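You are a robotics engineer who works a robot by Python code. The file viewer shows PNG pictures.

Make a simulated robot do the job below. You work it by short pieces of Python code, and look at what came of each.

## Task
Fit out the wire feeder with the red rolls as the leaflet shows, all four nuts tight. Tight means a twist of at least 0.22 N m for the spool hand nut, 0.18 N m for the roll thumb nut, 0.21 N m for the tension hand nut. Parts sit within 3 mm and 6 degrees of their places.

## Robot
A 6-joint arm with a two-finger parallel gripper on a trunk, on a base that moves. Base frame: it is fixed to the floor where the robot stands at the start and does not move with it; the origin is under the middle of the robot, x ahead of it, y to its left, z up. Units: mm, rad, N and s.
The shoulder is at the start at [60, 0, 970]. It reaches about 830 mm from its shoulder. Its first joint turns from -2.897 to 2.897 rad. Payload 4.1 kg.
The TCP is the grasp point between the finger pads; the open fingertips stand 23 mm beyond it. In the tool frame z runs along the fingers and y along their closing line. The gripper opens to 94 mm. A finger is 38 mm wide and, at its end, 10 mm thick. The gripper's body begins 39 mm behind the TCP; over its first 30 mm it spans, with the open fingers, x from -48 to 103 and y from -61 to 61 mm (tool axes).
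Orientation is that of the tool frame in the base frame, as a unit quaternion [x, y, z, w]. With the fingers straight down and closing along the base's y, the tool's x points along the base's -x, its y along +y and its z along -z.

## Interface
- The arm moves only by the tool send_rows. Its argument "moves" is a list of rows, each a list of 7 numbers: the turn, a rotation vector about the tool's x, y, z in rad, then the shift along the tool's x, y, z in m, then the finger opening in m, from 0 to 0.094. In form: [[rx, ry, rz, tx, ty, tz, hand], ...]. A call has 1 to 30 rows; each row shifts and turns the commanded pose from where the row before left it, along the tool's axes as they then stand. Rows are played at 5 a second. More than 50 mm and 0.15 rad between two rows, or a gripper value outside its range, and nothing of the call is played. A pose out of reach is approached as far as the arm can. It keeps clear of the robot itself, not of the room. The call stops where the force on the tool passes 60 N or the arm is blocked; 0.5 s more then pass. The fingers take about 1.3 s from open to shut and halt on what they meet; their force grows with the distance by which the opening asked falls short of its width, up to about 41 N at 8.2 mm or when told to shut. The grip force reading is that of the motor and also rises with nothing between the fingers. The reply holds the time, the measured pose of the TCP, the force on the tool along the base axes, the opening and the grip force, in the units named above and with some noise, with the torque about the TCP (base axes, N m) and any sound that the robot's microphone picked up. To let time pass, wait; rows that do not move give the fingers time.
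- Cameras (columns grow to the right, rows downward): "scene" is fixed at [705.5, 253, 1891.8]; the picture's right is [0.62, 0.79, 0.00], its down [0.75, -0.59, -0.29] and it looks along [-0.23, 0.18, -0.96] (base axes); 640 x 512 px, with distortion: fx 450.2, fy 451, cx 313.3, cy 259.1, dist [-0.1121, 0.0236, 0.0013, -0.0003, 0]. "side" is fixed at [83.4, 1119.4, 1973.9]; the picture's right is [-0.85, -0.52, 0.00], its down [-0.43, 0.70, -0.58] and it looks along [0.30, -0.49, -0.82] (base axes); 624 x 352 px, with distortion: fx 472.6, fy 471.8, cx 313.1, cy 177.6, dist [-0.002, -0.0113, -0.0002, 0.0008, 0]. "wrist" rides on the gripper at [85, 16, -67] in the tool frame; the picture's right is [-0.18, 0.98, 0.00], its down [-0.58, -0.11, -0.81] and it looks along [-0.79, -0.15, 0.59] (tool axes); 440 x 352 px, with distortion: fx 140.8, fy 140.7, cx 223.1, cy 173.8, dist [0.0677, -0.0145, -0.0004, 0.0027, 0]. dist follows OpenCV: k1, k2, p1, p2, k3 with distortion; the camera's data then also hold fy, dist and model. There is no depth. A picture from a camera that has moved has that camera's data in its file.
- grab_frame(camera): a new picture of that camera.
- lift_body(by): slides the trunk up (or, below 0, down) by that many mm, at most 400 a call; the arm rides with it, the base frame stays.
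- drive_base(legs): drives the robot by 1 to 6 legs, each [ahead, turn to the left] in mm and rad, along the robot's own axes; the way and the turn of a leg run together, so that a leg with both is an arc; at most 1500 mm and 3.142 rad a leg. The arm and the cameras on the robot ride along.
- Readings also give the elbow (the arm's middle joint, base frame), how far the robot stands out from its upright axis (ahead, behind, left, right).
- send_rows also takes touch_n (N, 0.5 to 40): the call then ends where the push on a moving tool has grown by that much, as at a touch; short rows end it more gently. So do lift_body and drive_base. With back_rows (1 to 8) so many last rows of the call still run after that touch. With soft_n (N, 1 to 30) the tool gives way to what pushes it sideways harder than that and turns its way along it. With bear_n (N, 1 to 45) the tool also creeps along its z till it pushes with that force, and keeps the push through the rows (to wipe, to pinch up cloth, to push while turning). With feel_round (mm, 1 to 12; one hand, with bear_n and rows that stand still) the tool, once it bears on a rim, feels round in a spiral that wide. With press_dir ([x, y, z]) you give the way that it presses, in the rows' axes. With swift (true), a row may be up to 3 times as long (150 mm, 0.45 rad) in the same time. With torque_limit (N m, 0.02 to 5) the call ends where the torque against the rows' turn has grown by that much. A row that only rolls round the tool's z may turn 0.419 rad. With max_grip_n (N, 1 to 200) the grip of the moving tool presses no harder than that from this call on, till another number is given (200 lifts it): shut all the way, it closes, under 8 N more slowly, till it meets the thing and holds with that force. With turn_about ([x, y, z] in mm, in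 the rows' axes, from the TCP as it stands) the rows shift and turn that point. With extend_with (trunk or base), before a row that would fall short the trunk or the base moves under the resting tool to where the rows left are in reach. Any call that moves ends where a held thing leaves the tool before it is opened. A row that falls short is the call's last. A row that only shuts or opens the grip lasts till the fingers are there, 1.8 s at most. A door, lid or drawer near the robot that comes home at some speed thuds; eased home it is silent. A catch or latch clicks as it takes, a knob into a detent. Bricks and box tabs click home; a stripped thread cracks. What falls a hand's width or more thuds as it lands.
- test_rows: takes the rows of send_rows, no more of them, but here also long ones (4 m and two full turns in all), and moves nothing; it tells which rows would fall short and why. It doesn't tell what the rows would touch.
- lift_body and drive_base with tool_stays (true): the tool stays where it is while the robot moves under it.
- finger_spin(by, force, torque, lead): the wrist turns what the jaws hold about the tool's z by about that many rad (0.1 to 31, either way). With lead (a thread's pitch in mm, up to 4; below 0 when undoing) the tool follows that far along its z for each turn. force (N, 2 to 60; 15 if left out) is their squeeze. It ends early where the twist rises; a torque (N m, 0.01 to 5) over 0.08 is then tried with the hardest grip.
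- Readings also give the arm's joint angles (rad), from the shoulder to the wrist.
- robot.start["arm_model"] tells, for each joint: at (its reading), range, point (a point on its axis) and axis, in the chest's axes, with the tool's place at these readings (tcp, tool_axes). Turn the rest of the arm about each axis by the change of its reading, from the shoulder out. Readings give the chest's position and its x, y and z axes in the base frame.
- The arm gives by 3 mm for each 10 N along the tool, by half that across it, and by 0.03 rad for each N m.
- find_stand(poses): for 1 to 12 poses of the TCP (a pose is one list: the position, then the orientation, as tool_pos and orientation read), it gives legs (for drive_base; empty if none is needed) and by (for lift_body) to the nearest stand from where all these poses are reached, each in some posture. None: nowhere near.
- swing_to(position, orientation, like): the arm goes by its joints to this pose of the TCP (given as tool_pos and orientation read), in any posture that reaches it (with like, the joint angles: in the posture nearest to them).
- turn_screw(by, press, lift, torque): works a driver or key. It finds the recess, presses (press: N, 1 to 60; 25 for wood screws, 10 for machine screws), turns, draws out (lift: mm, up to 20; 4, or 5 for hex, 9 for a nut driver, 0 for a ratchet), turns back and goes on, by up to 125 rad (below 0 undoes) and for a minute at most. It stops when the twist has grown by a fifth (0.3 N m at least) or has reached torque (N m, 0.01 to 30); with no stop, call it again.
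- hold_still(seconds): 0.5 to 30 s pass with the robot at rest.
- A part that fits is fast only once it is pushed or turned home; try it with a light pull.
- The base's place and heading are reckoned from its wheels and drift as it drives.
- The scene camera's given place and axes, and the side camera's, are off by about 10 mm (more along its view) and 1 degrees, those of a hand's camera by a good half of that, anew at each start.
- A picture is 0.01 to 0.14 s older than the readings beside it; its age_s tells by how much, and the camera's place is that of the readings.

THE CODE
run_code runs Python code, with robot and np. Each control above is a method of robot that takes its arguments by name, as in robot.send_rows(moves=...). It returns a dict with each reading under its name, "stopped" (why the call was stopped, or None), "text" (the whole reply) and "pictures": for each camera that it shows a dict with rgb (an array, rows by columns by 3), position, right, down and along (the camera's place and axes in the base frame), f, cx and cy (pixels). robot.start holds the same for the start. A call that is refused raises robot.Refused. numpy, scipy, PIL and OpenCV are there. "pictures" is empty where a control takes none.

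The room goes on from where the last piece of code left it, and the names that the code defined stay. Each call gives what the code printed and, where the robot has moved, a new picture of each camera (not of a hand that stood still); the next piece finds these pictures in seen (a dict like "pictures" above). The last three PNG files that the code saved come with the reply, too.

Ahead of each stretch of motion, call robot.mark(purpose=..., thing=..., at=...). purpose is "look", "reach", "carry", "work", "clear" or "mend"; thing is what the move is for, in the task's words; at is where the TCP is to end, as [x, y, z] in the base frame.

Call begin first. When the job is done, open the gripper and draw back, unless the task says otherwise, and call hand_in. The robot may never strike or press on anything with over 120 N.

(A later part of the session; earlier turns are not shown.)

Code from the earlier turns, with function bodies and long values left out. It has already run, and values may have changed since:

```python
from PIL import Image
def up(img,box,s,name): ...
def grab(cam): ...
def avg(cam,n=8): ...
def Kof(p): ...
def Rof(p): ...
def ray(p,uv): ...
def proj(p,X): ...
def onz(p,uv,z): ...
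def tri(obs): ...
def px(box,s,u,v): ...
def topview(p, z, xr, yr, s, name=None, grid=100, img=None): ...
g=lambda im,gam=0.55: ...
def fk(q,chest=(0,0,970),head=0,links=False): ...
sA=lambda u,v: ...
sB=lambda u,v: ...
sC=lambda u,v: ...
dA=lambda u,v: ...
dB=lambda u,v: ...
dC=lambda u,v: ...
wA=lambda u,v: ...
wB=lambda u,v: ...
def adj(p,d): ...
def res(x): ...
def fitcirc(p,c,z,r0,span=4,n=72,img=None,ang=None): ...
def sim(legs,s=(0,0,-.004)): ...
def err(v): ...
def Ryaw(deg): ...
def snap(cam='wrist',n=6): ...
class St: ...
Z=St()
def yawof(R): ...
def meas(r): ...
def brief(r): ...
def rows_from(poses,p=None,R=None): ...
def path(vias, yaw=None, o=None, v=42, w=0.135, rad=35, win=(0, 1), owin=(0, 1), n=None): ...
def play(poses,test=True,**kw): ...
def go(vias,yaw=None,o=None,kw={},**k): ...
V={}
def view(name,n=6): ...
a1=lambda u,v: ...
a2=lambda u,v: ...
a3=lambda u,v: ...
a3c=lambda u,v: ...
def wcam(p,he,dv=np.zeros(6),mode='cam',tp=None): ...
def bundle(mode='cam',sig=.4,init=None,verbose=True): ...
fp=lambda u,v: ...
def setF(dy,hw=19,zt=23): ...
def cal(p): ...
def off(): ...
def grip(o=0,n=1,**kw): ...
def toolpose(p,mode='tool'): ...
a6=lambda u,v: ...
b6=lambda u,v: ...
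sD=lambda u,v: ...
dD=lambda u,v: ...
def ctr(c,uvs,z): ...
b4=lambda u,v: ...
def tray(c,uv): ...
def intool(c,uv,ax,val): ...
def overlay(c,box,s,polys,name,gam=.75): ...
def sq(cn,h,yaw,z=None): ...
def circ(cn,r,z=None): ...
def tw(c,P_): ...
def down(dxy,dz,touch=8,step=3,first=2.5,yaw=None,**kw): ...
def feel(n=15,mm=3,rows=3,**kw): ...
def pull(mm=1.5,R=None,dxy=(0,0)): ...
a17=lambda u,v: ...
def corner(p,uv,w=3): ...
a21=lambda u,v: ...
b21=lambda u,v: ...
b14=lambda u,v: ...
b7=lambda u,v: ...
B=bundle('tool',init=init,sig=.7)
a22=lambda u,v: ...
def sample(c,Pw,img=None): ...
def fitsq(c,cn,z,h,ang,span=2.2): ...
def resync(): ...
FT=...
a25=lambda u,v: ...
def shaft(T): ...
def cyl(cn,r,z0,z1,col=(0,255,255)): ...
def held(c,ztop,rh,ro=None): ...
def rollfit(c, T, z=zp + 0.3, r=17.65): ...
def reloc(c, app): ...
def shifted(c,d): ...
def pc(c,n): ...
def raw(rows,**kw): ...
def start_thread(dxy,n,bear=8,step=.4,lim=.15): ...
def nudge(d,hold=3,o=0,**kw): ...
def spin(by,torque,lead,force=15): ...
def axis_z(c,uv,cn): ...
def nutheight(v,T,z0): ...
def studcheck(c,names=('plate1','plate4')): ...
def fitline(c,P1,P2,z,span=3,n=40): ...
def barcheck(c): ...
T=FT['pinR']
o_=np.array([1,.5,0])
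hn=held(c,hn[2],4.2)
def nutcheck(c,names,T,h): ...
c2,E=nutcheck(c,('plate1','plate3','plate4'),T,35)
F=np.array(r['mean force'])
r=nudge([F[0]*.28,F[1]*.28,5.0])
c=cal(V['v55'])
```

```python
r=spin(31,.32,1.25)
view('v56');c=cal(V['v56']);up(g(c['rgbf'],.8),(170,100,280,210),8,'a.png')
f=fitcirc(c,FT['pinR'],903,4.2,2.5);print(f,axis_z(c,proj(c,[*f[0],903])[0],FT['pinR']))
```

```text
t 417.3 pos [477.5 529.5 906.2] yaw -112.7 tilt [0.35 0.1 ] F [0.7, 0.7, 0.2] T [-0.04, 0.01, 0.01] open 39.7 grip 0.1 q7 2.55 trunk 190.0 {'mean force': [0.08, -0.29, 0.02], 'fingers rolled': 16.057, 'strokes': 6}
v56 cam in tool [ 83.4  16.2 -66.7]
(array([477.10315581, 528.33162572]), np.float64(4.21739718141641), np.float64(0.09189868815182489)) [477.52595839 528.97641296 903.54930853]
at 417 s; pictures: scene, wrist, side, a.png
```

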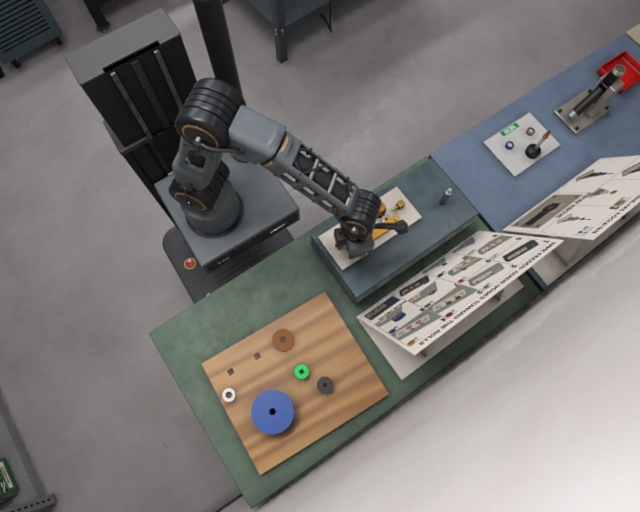

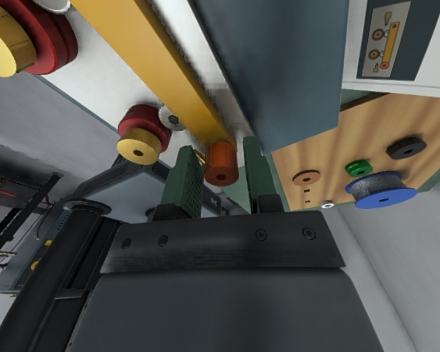

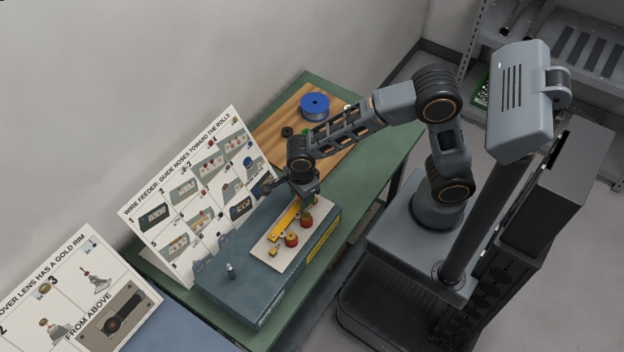

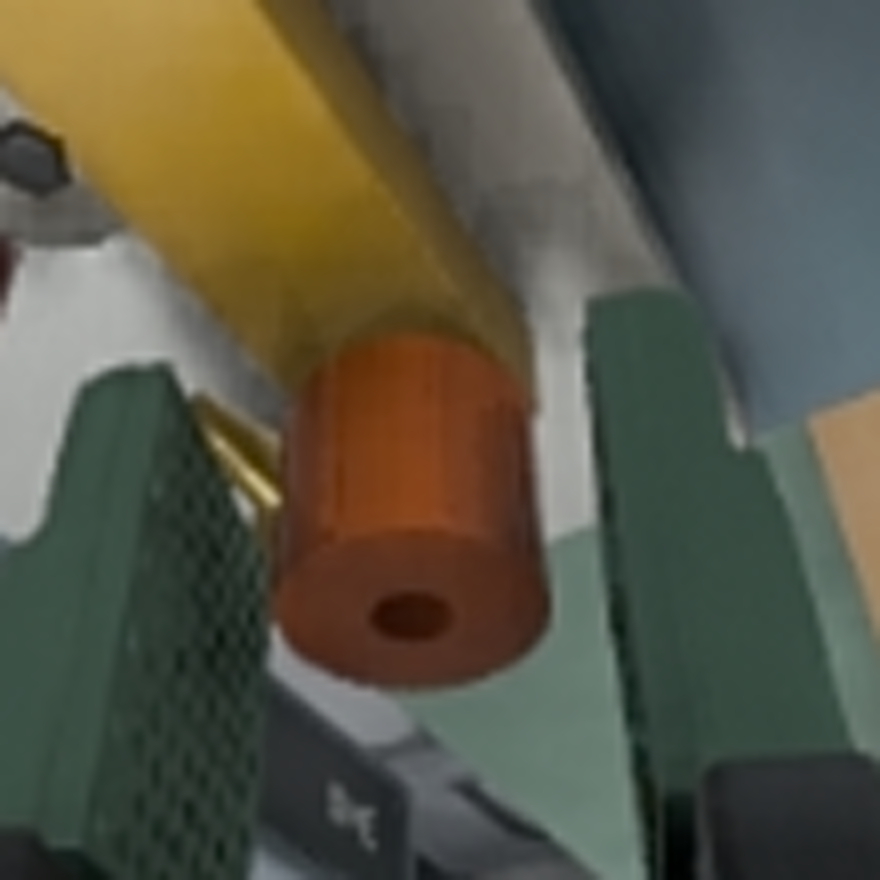

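```python
r=spin(20,.32,1.25)
view('v57');c=cal(V['v57']);up(g(c['rgbf'],.8),(170,100,280,210),8,'a.png')
f=fitcirc(c,FT['pinR'],903,4.2,2.5);print(f,axis_z(c,proj(c,[*f[0],903])[0],FT['pinR']))
```

```text
t 452.7 pos [476.2 529.6 904.6] yaw -11.5 tilt [ 1.12 -0.34] F [0.4, -1.1, -0.8] T [-0.03, -0.01, 0.03] open 40.5 grip 0.1 q7 0.798 trunk 190.0 {'stopped': 'the twist at the wrist rose to the torque asked for', 'mean force': [-0.24, 0.15, -0.05], 'fingers rolled': 5.393, 'strokes': 4}
v57 cam in tool [ 82.9  13.3 -67. ]
(array([475.4637299 , 529.76383804]), np.float64(4.094704479343037), np.float64(0.09863500683656268)) [478.12660097 528.66443009 901.05793368]
at 453 s; pictures: scene, wrist, side, a.png
```

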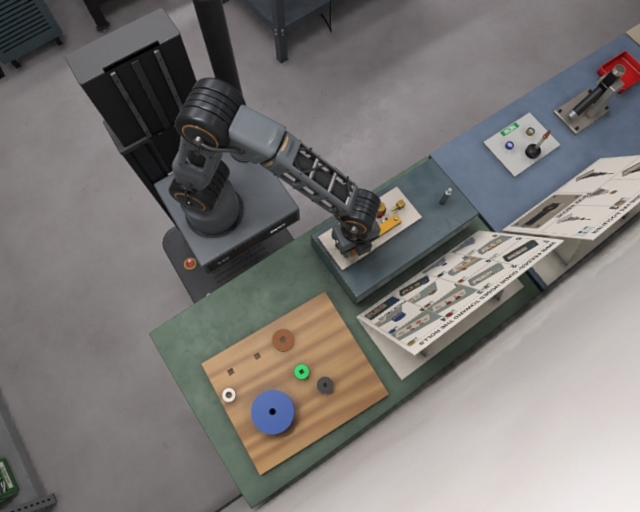

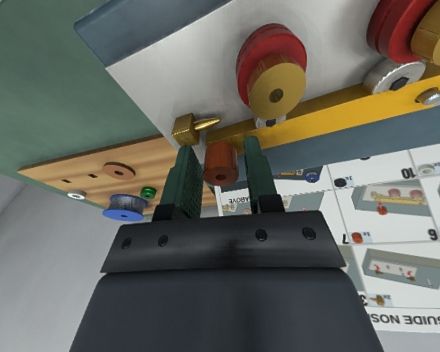

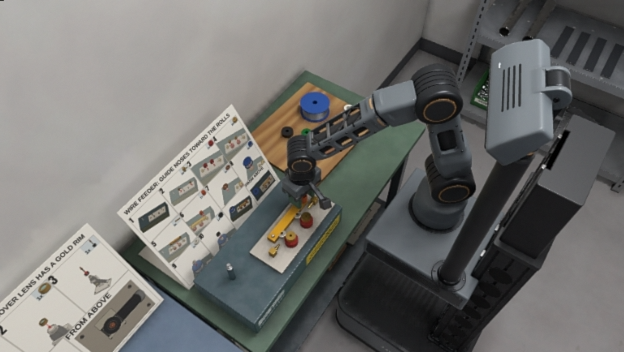

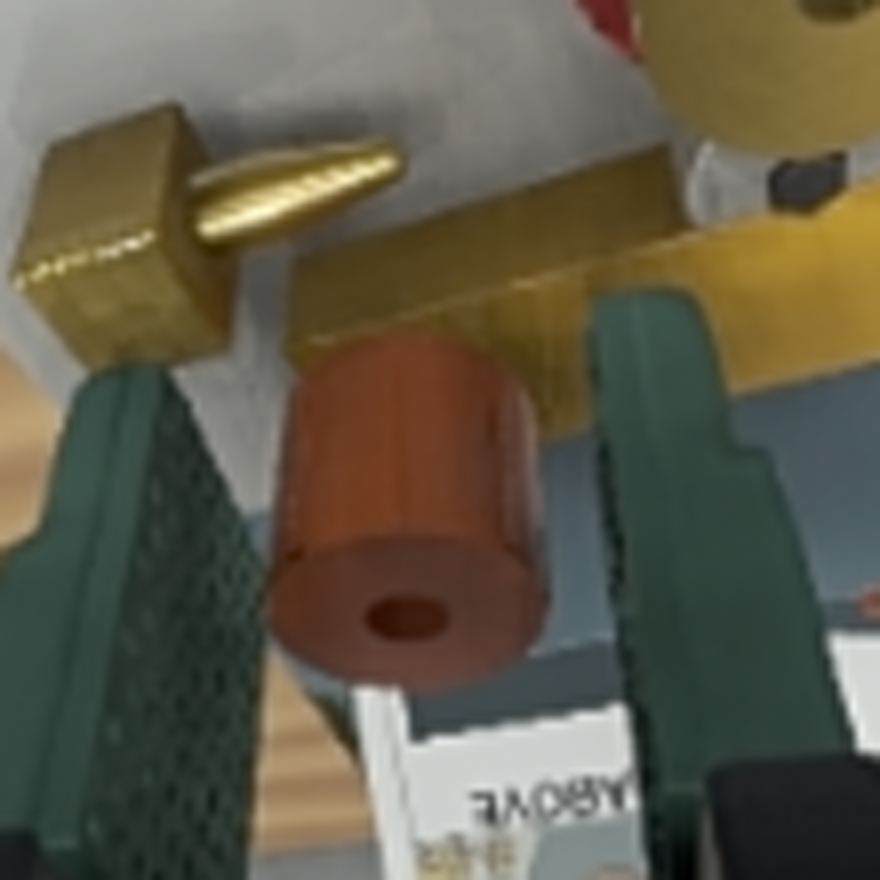

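```python
ims=[]
for v in('v33','v53','v38','v41'):
    cc=cal(V[v]);u=proj(cc,[[515.7,800.1,846],[515.7,800.1,918.6]]);m=u.mean(0).astype(int);x0=int(np.clip(m[0]-40,0,360));y0=int(m[1]-40);print(v,(x0,y0),u.round(1).tolist())
    ims.append(overlay(cc,(x0,y0,x0+80,y0+80),8,[(circ([515.7,800.1,846.4],7.5),(255,0,0)),(circ([515.7,800.1,918.6],4),(0,255,0)),(circ([515.7,800.1,902],7.5),(0,255,255))],None,.8))
Image.fromarray(np.vstack([np.hstack(ims[:2]),np.hstack(ims[2:])])).save('a.png')
Sc=dict(B.c['S']);Dc=dict(B.c['D'])
pl=[(circ([515.7,800.1,846.4],7.5),(255,0,0)),(circ([515.7,800.1,918.6],4),(0,255,0)),(circ([515.7,800.1,902],7.5),(0,255,255))]
Image.fromarray(np.hstack([overlay(Sc,(430,180,460,212),20,pl,None),overlay(Dc,(215,256,245,288),20,pl,None)])).save('b.png')
cc=cal(V['v6']);print('plate foot',axis_z(cc,b6(127,295),B.P['plate2']));cc=cal(V['v17']);print(axis_z(cc,a17(792,172),B.P['plate1']),axis_z(cc,a17(127,311),B.P['plate4']))
```

```text
v33 (0, 98) [[49.8, 111.1], [-17.1, 165.5]]
v53 (13, 154) [[70.5, 172.8], [36.5, 216.1]]
v38 (285, 169) [[313.4, 184.5], [337.7, 235.4]]
v41 (0, 138) [[38.8, 151.7], [-14.4, 204.5]]
plate foot [412.26397012 730.73507784 844.87775893]
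[400.81369899 482.44898868 845.37887639] [504.31539865 477.58441671 845.65598981]
at 453 s; pictures: a.png, b.png
```

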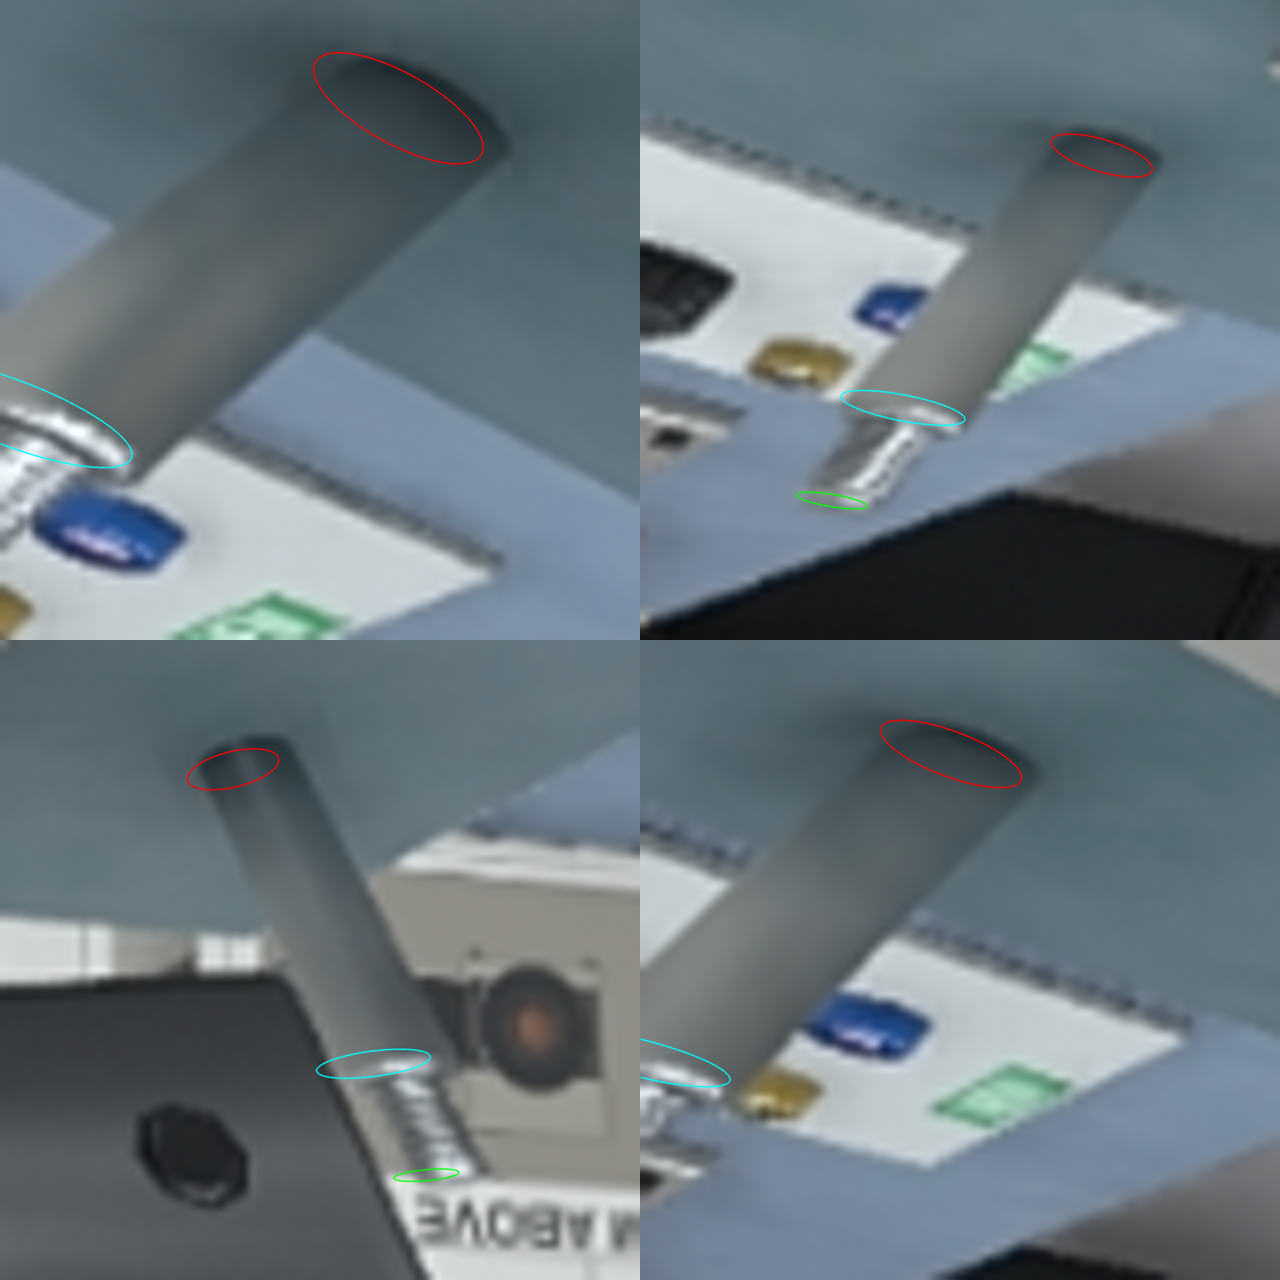

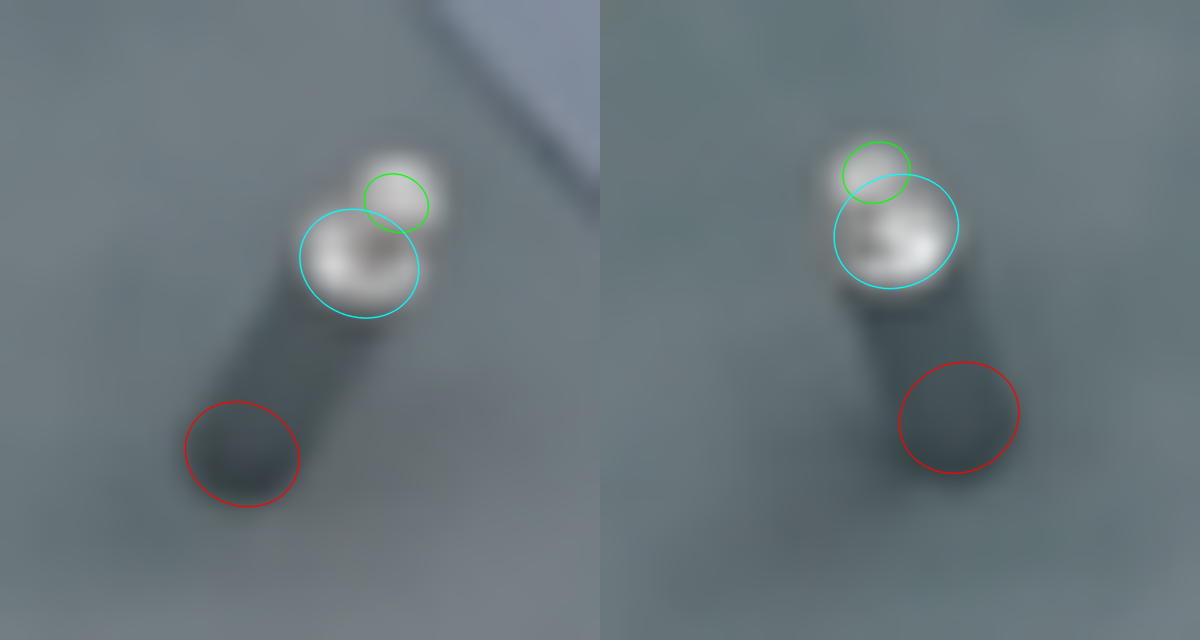

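```python
SP=np.array([514.3,800.3,919.]);zh=845.3
G=np.array([543.5,265.5,781.6])
robot.mark(purpose='reach',thing='brake disc',at=[543.5,265.5,799])
go([[Z.p[0],Z.p[1],950],[515,400,935],[G[0],G[1],870],[G[0],G[1],818]],yaw=15,o=68,rad=35,owin=(.25,.9),win=(.2,.9))
view('v58');c=cal(V['v58'])
f=fitcirc(c,G,G[2],27.9,4);f2=fitcirc(c,f[0],G[2],8.1,2);print(f,f2,c['T_p'])
overlay(c,(150,80,300,200),6,cyl(f2[0],27.9,G[2],773.5),'a.png',.8);
app=[pc(c,n) for n in('bd3','bd4')]+[(B.P['black'],fitcirc(c,B.P['black'],B.P['black'][2],5.2,2.5)[0]),(G,f2[0])];print(reloc(c,app))
```

```text
t 455.4 pos [542.7 263.1 818.5] yaw 14.8 tilt [-0.34 -0.04] F [-0.1, 0.0, 0.4] T [-0.01, 0.01, 0.01] open 67.8 grip 0.1 q7 -0.398 trunk 190.0 {"joints allow a turn about the tool's z of": [3.316, -2.618]}
   off cmd [-0.8 -2.4  0.5] rows 11
v58 cam in tool [ 85.1  15.1 -67.6]
(array([541.96572364, 265.30043204]), np.float64(27.931317592833093), np.float64(0.35265324336390513)) (array([542.33443704, 265.31976796]), np.float64(8.075925347004), np.float64(0.08707554448431853)) [542.7 263.1 818.5]
(array([ 1.06933396,  0.08814368, -0.13982891]), array([ 0.66,  0.37,  0.61, -0.09, -1.05, -0.18, -0.22, -0.1 , -0.01]))
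at 455 s; pictures: scene, wrist, side, a.png
```

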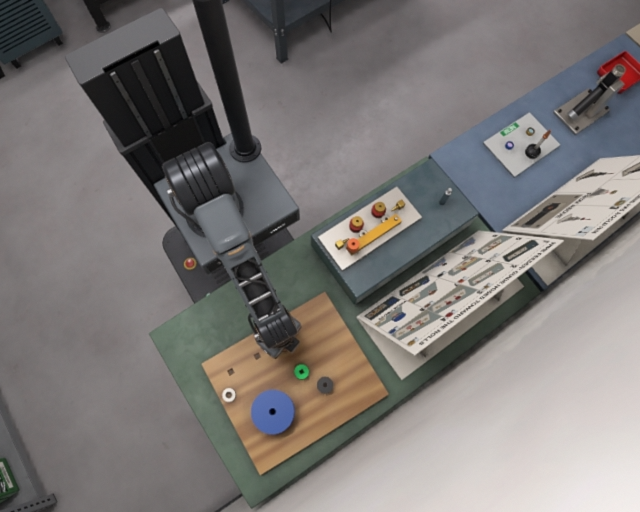

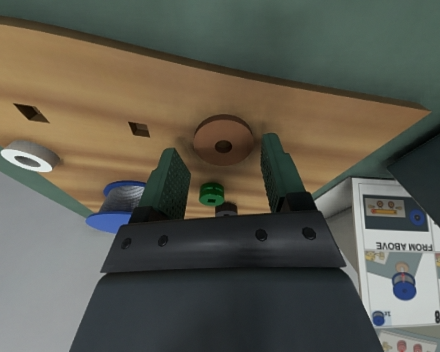

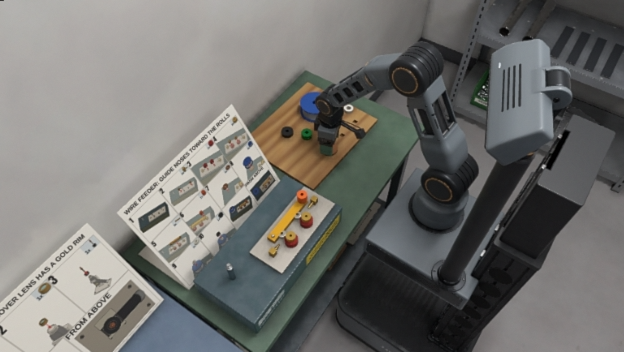

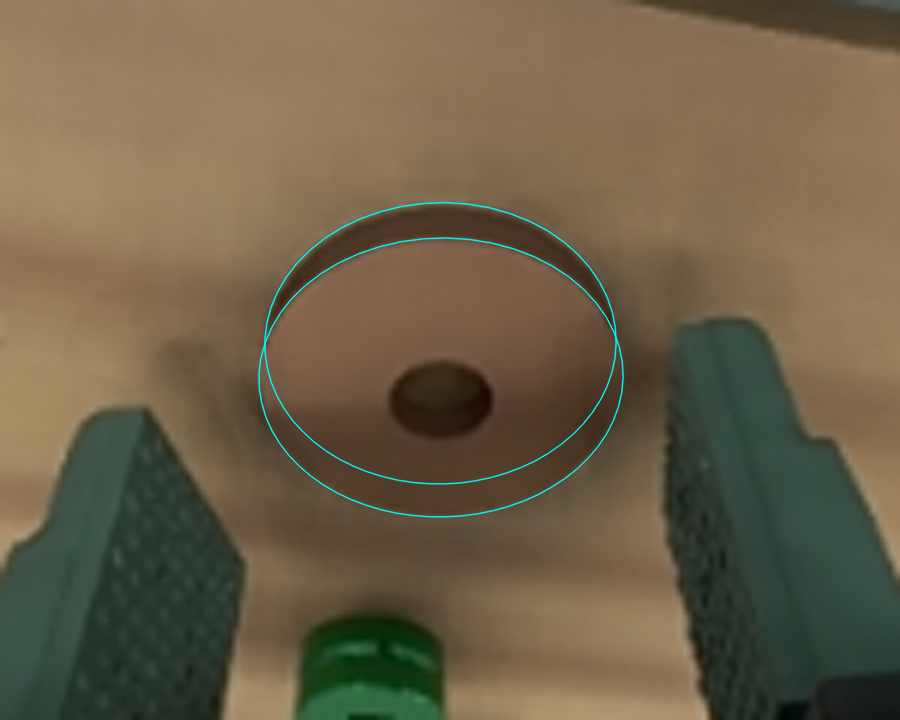

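```python
go([Z.p+[-.4,2.2,-6],Z.p+[-.4,2.2,-19.2]],v=10,rad=4,kw=dict(touch_n=8))
grip(0)
view('v59');c=cal(V['v59']);hn=held(c,.5*(c['T_p'][2]+799.2)-781.6,8.1)
assert Z.r['opening']>50
o_=np.array([.5,1,0])
robot.mark(purpose='carry',thing='brake disc',at=[514.3,800.3,883])
go([Z.p+[0,0,150],[520,500,972],np.array([SP[0],SP[1]-50,972])+o_,np.array([SP[0],SP[1],957])+o_],yaw=55,rad=55,win=(.2,.95))
view('v60');c=cal(V['v60']);hn=held(c,hn[2],8.1)
def spind(S_): return [(circ(S_,7.65,zh),(255,0,0)),(circ(S_,7.65,902),(0,255,255)),(circ(S_,4.5,919),(0,255,0))]
overlay(c,(175,80,275,200),9,spind(SP),'b.png',.7);up(c['rgb'],(0,0,440,220),3,'a.png')
```

```text
t 456.8 pos [544.  265.4 798.1] yaw 14.8 tilt [-0.34 -0.04] F [0.0, 0.0, -1.1] T [-0.02, 0.0, -0.02] open 67.8 grip 0.1 q7 -0.389 trunk 190.0 {"joints allow a turn about the tool's z of": [3.316, -2.618]}
   off cmd [ 0.9 -2.3 -0.7] rows 4
t 458.1 pos [543.9 265.5 798. ] yaw 14.8 tilt [-0.34 -0.04] F [0.1, -0.2, 0.3] T [-0.01, 0.01, 0.04] open 54.1 grip 40.3 q7 -0.389 trunk 190.0 {'mean force': [0.15, 0.04, 0.21], "joints allow a turn about the tool's z of": [3.316, -2.618]}
   off cmd [ 0.8 -2.2 -0.8] rows 1
v59 cam in tool [ 86.6  16.8 -68.1]
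held [-0.4 -0.2 17. ] r 8.12 0.1
t 462.4 pos [516.1 798.7 957.6] yaw 54.5 tilt [-0.05 -0.15] F [0.1, -0.2, 0.2] T [-0.02, -0.01, 0.03] open 54.1 grip 41.0 q7 -0.026 trunk 190.0 {"joints allow a turn about the tool's z of": [2.967, -2.967]}
   off cmd [ 1.3 -2.6  0.6] rows 19
v60 cam in tool [ 85.   14.7 -66.3]
held [-0.43 -0.15 17.  ] r 8.2 0.1
at 462 s; pictures: scene, wrist, side, b.png, a.png
```

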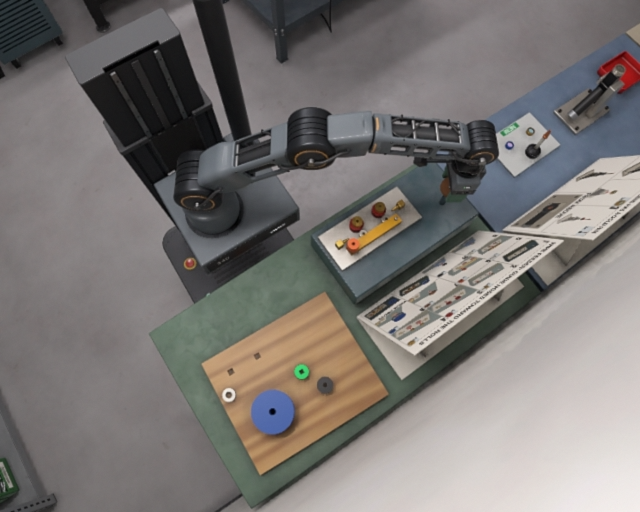

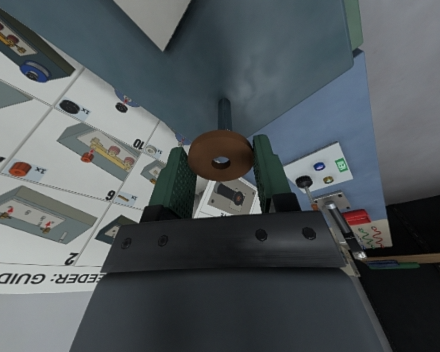

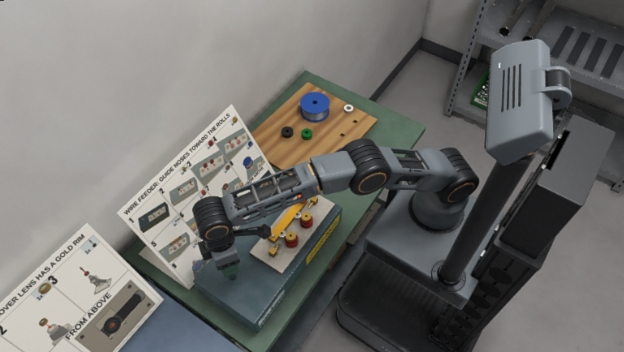

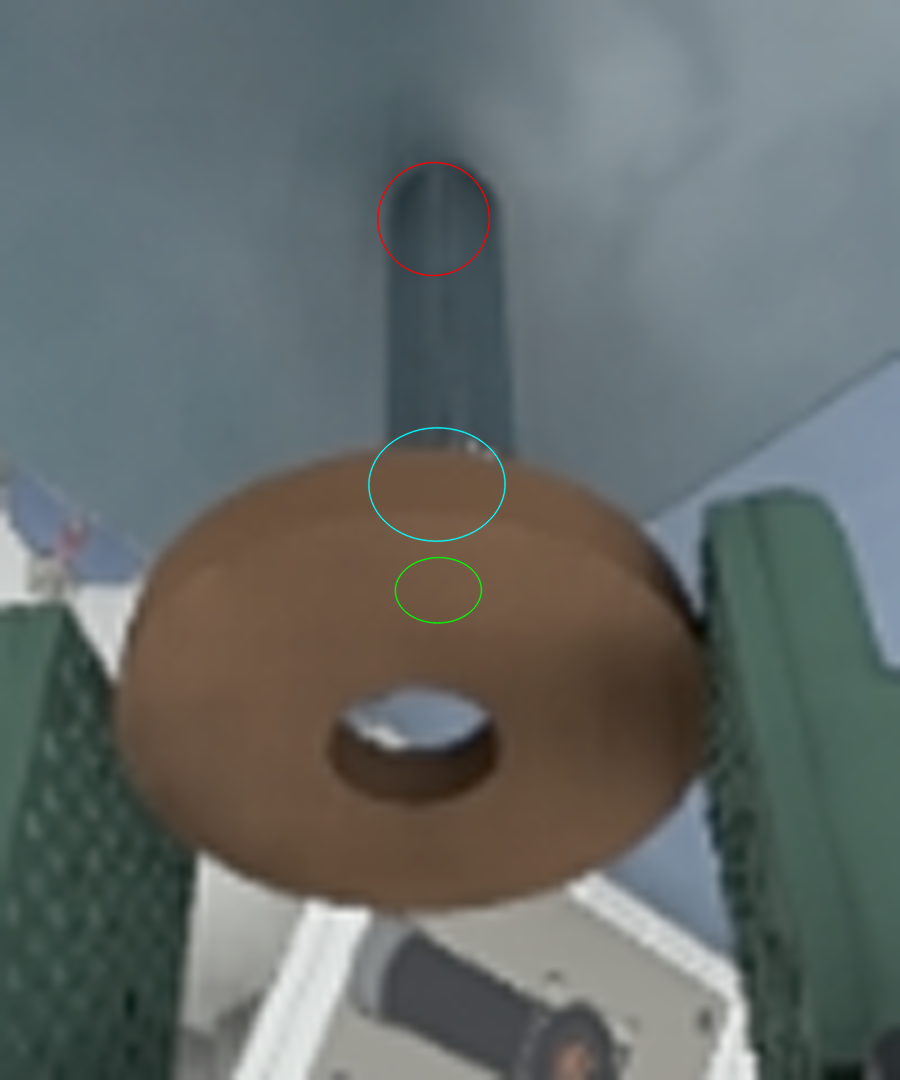

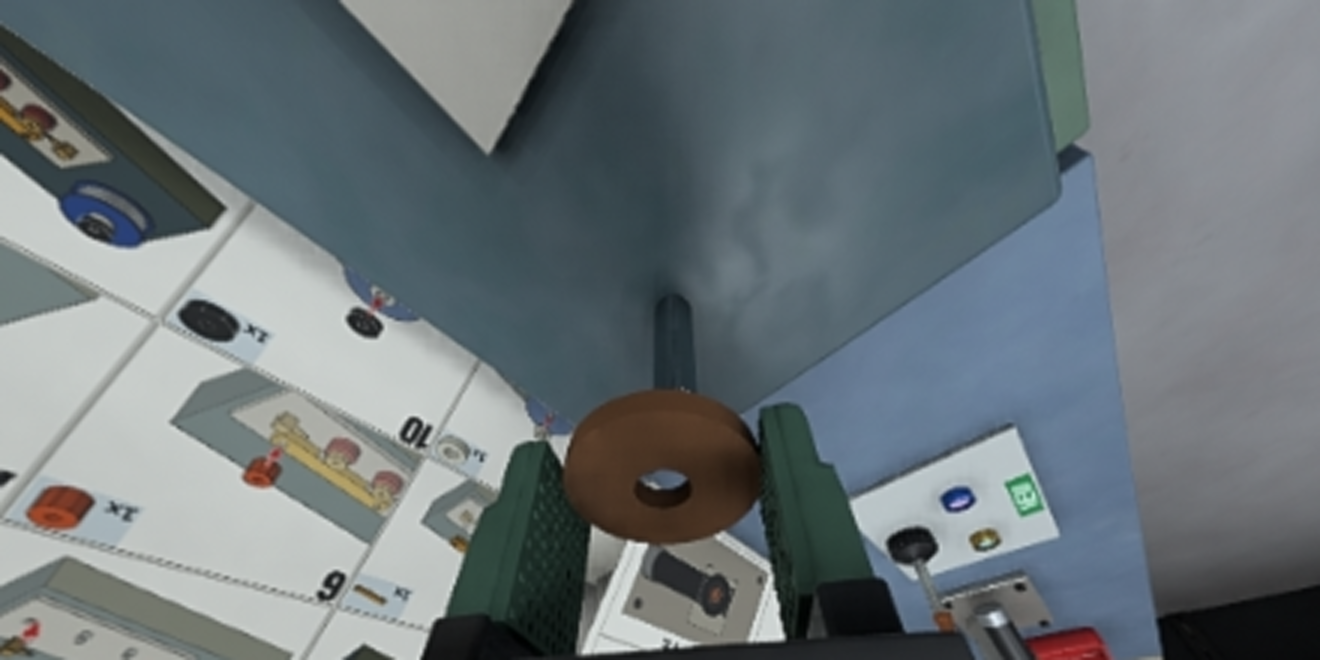

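```python
robot.mark(purpose='work',thing='brake disc',at=[513.5,801,883])
r=down((-3.2,2.2),27,touch=5,step=4,first=6)
view('v61');c=cal(V['v61']);hn=held(c,hn[2],8.1);SP=np.array([513.2,801.1,919])
print(tw(c,hn));overlay(c,(185,90,265,190),11,spind(SP),'b.png',.7);
```

```text
t 464.2 pos [513.5 801.8 930.2] yaw 54.5 tilt [-0.05 -0.15] F [0.3, 0.5, -0.1] T [0.0, -0.04, -0.03] open 54.1 grip 40.8 q7 -0.019 trunk 190.0 {"joints allow a turn about the tool's z of": [2.967, -2.967]}
   off cmd [ 1.9 -1.7  0.2] rows 7
v61 cam in tool [ 86.   15.1 -67.1]
held [-0.87 -0.27 16.99] r 8.31 0.34
[514.20146662 802.3224175  913.20324014]
at 464 s; pictures: scene, wrist, side, b.png
```

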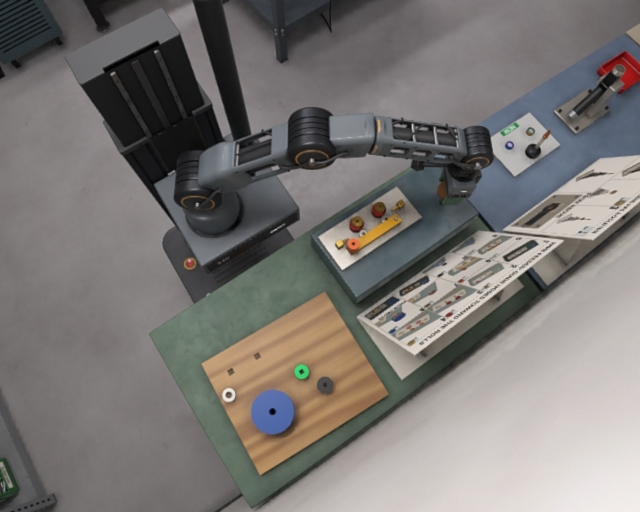

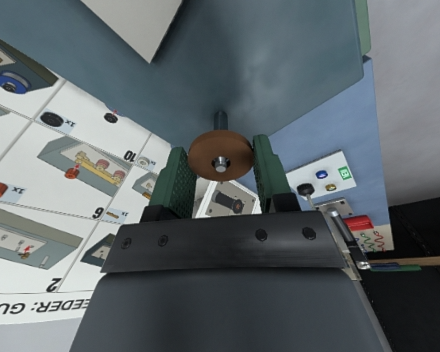

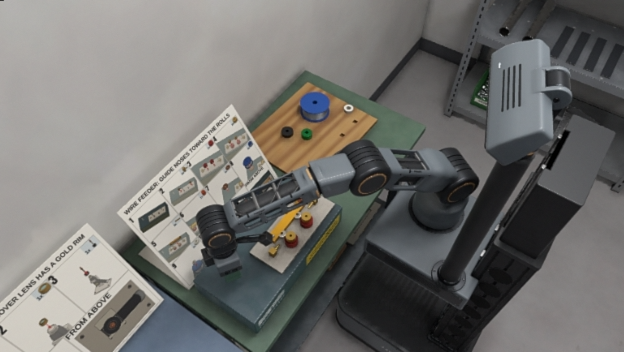

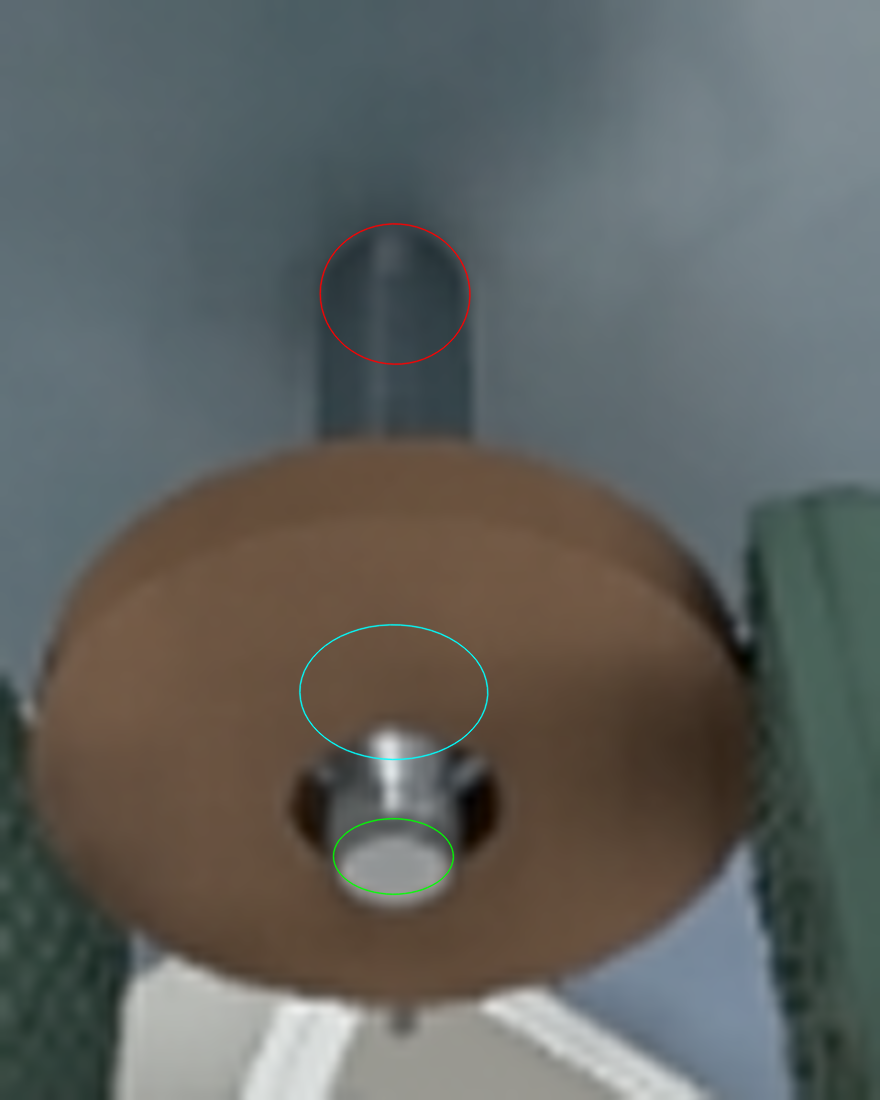

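```python
r=down((-.2,-.3),46,touch=6,step=4,first=1)
view('v62');c=cal(V['v62'])
overlay(c,(170,100,280,220),8,spind(SP),'b.png',.7);
```

```text
t 467.2 pos [514.7 801.7 882.9] yaw 54.5 tilt [0.26 0.  ] F [2.8, 1.4, -0.3] T [0.02, -0.01, 0.03] open 54.1 grip 41.7 q7 -0.019 trunk 190.0 {"joints allow a turn about the tool's z of": [2.967, -2.967]}
   off cmd [ 3.3 -1.5 -1.1] rows 13
v62 cam in tool [ 86.4  16.  -68.5]
at 467 s; pictures: scene, wrist, side, b.png
```

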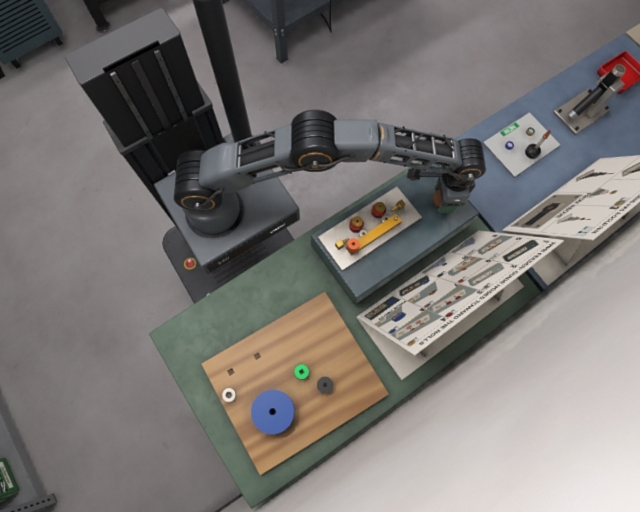

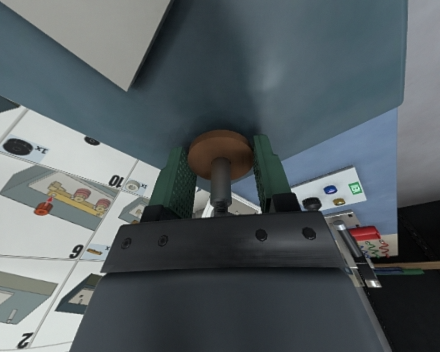

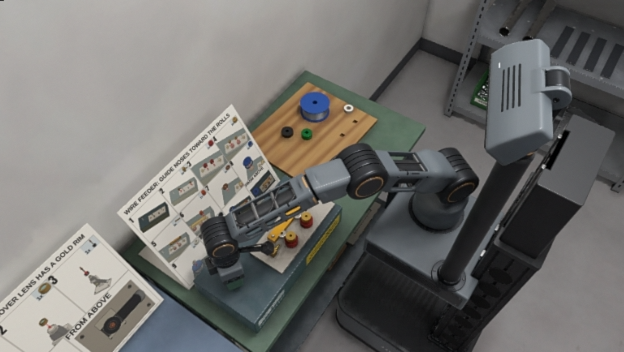

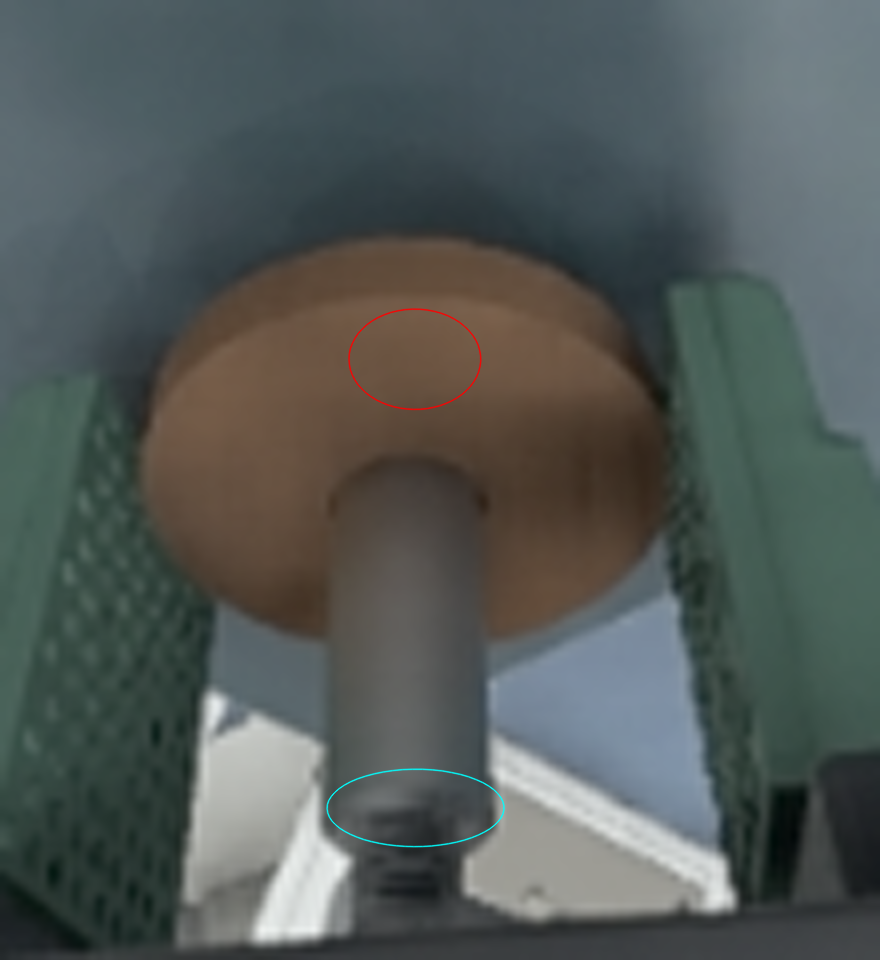

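```python
robot.mark(purpose='clear',thing='brake disc',at=[514,801,960])
Z.p=Z.p
r=play([(Z.p+[.8,.3,0],Z.R,66),(Z.p+[.8,.3,0],Z.R,66)],test=False)
go([Z.p+[0,0,76]],o=94,v=30)
view('v63',8);c=cal(V['v63'])
f=fitcirc(c,SP,853.3,27.9,3);print(f)
overlay(c,(180,75,270,175),10,spind([*f[0],0])+cyl(f[0],27.9,853.3,zh),'b.png',.7);
print('palm edge',intool(c,[(105,245),(213,221.5),(322,211)],2,-39).round(1).tolist())
```

```text
t 467.9 pos [514.9 801.5 883.6] yaw 54.5 tilt [0.26 0.  ] F [0.7, -0.1, 0.4] T [0.01, 0.01, -0.01] open 66.1 grip 0.0 q7 -0.019 trunk 190.0 {"joints allow a turn about the tool's z of": [2.967, -2.967]}
   off cmd [ 2.7 -2.  -0.4] rows 2
t 469.1 pos [515.  802.7 958.9] yaw 54.5 tilt [0.26 0.  ] F [-0.4, -0.6, 0.0] T [0.0, 0.01, -0.02] open 93.6 grip 0.1 q7 -0.019 trunk 190.0 {"joints allow a turn about the tool's z of": [2.967, -2.967]}
   off cmd [ 2.8 -0.8 -1.1] rows 4
v63 cam in tool [ 84.7  15.5 -68.6]
(array([514.25963229, 801.80591633]), np.float64(27.680292888860905), np.float64(0.14993151564529938))
palm edge [[-12.5, -90.3, -39.0], [19.9, -0.1, -39.0], [25.3, 47.8, -39.0]]
at 469 s; pictures: scene, wrist, side, b.png
```

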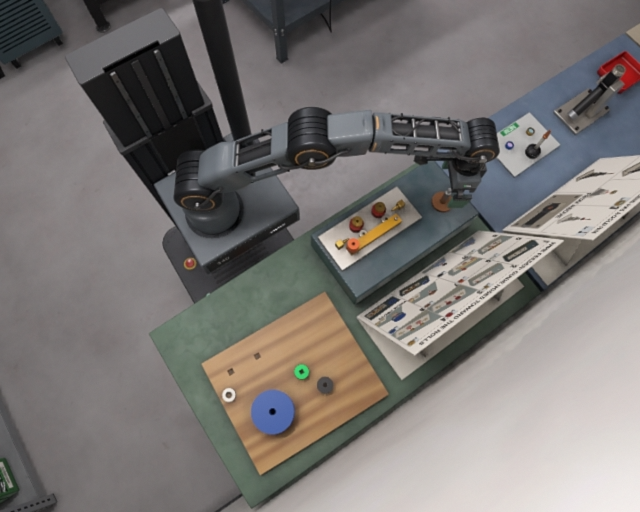

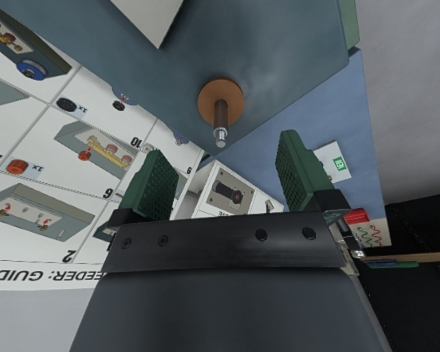

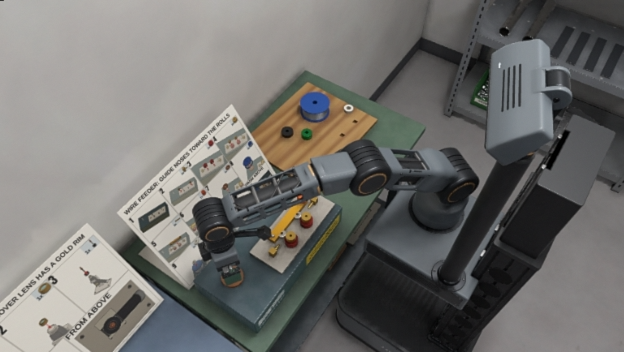

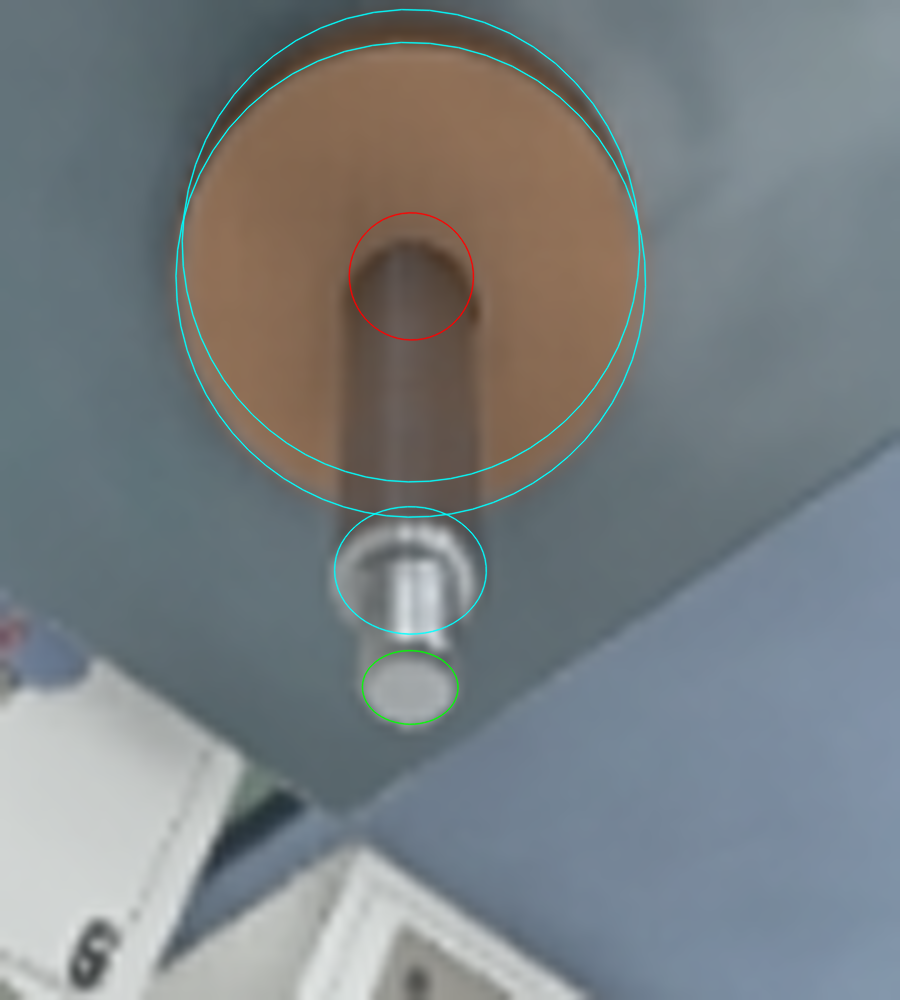

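```python
SP=np.array([514.0,801.4,919.3]);G=B.P['spool'];print(G)
robot.mark(purpose='reach',thing='wire spool',at=[float(G[0]-38),float(G[1]),797])
o_=np.array([-1.5,0,0])
go([[520,500,960],np.array([G[0]-52,G[1]+25,900])+o_,np.array([G[0]-50,G[1],880])+o_,np.array([G[0]-50,G[1],852])+o_],yaw=0,o=94,rad=40,win=(0,.85))
view('v64',8);c=cal(V['v64'])
f=fitcirc(c,G,G[2],50,4);f2=fitcirc(c,f[0],G[2],8.1,2);print(f,f2,c['T_p'])
overlay(c,(120,90,330,225),6,cyl(f[0],f[1],G[2],773.5),'a.png',.7);up(g(c['rgbf'],.7),(120,90,330,225),6,'b.png')
```

```text
[667.9462917  147.77942215 818.49745246]
t 473.3 pos [616.4 148.7 847.2] yaw -0.1 tilt [0.12 0.46] F [-0.6, 0.2, 0.2] T [-0.02, -0.04, 0.03] open 93.6 grip 0.0 q7 -0.358 trunk 190.0 {"joints allow a turn about the tool's z of": [3.316, -2.618]}
   off cmd [-0.   0.9 -4.8] rows 19
v64 cam in tool [ 85.7  15.4 -67.4]
(array([666.25871926, 147.58889777]), np.float64(50.10837501989598), np.float64(0.6571838186645209)) (array([667.27160044, 147.51091464]), np.float64(7.998456851670609), np.float64(0.1013607526189535)) [616.4 148.7 847.2]
at 473 s; pictures: scene, wrist, side, a.png, b.png
```

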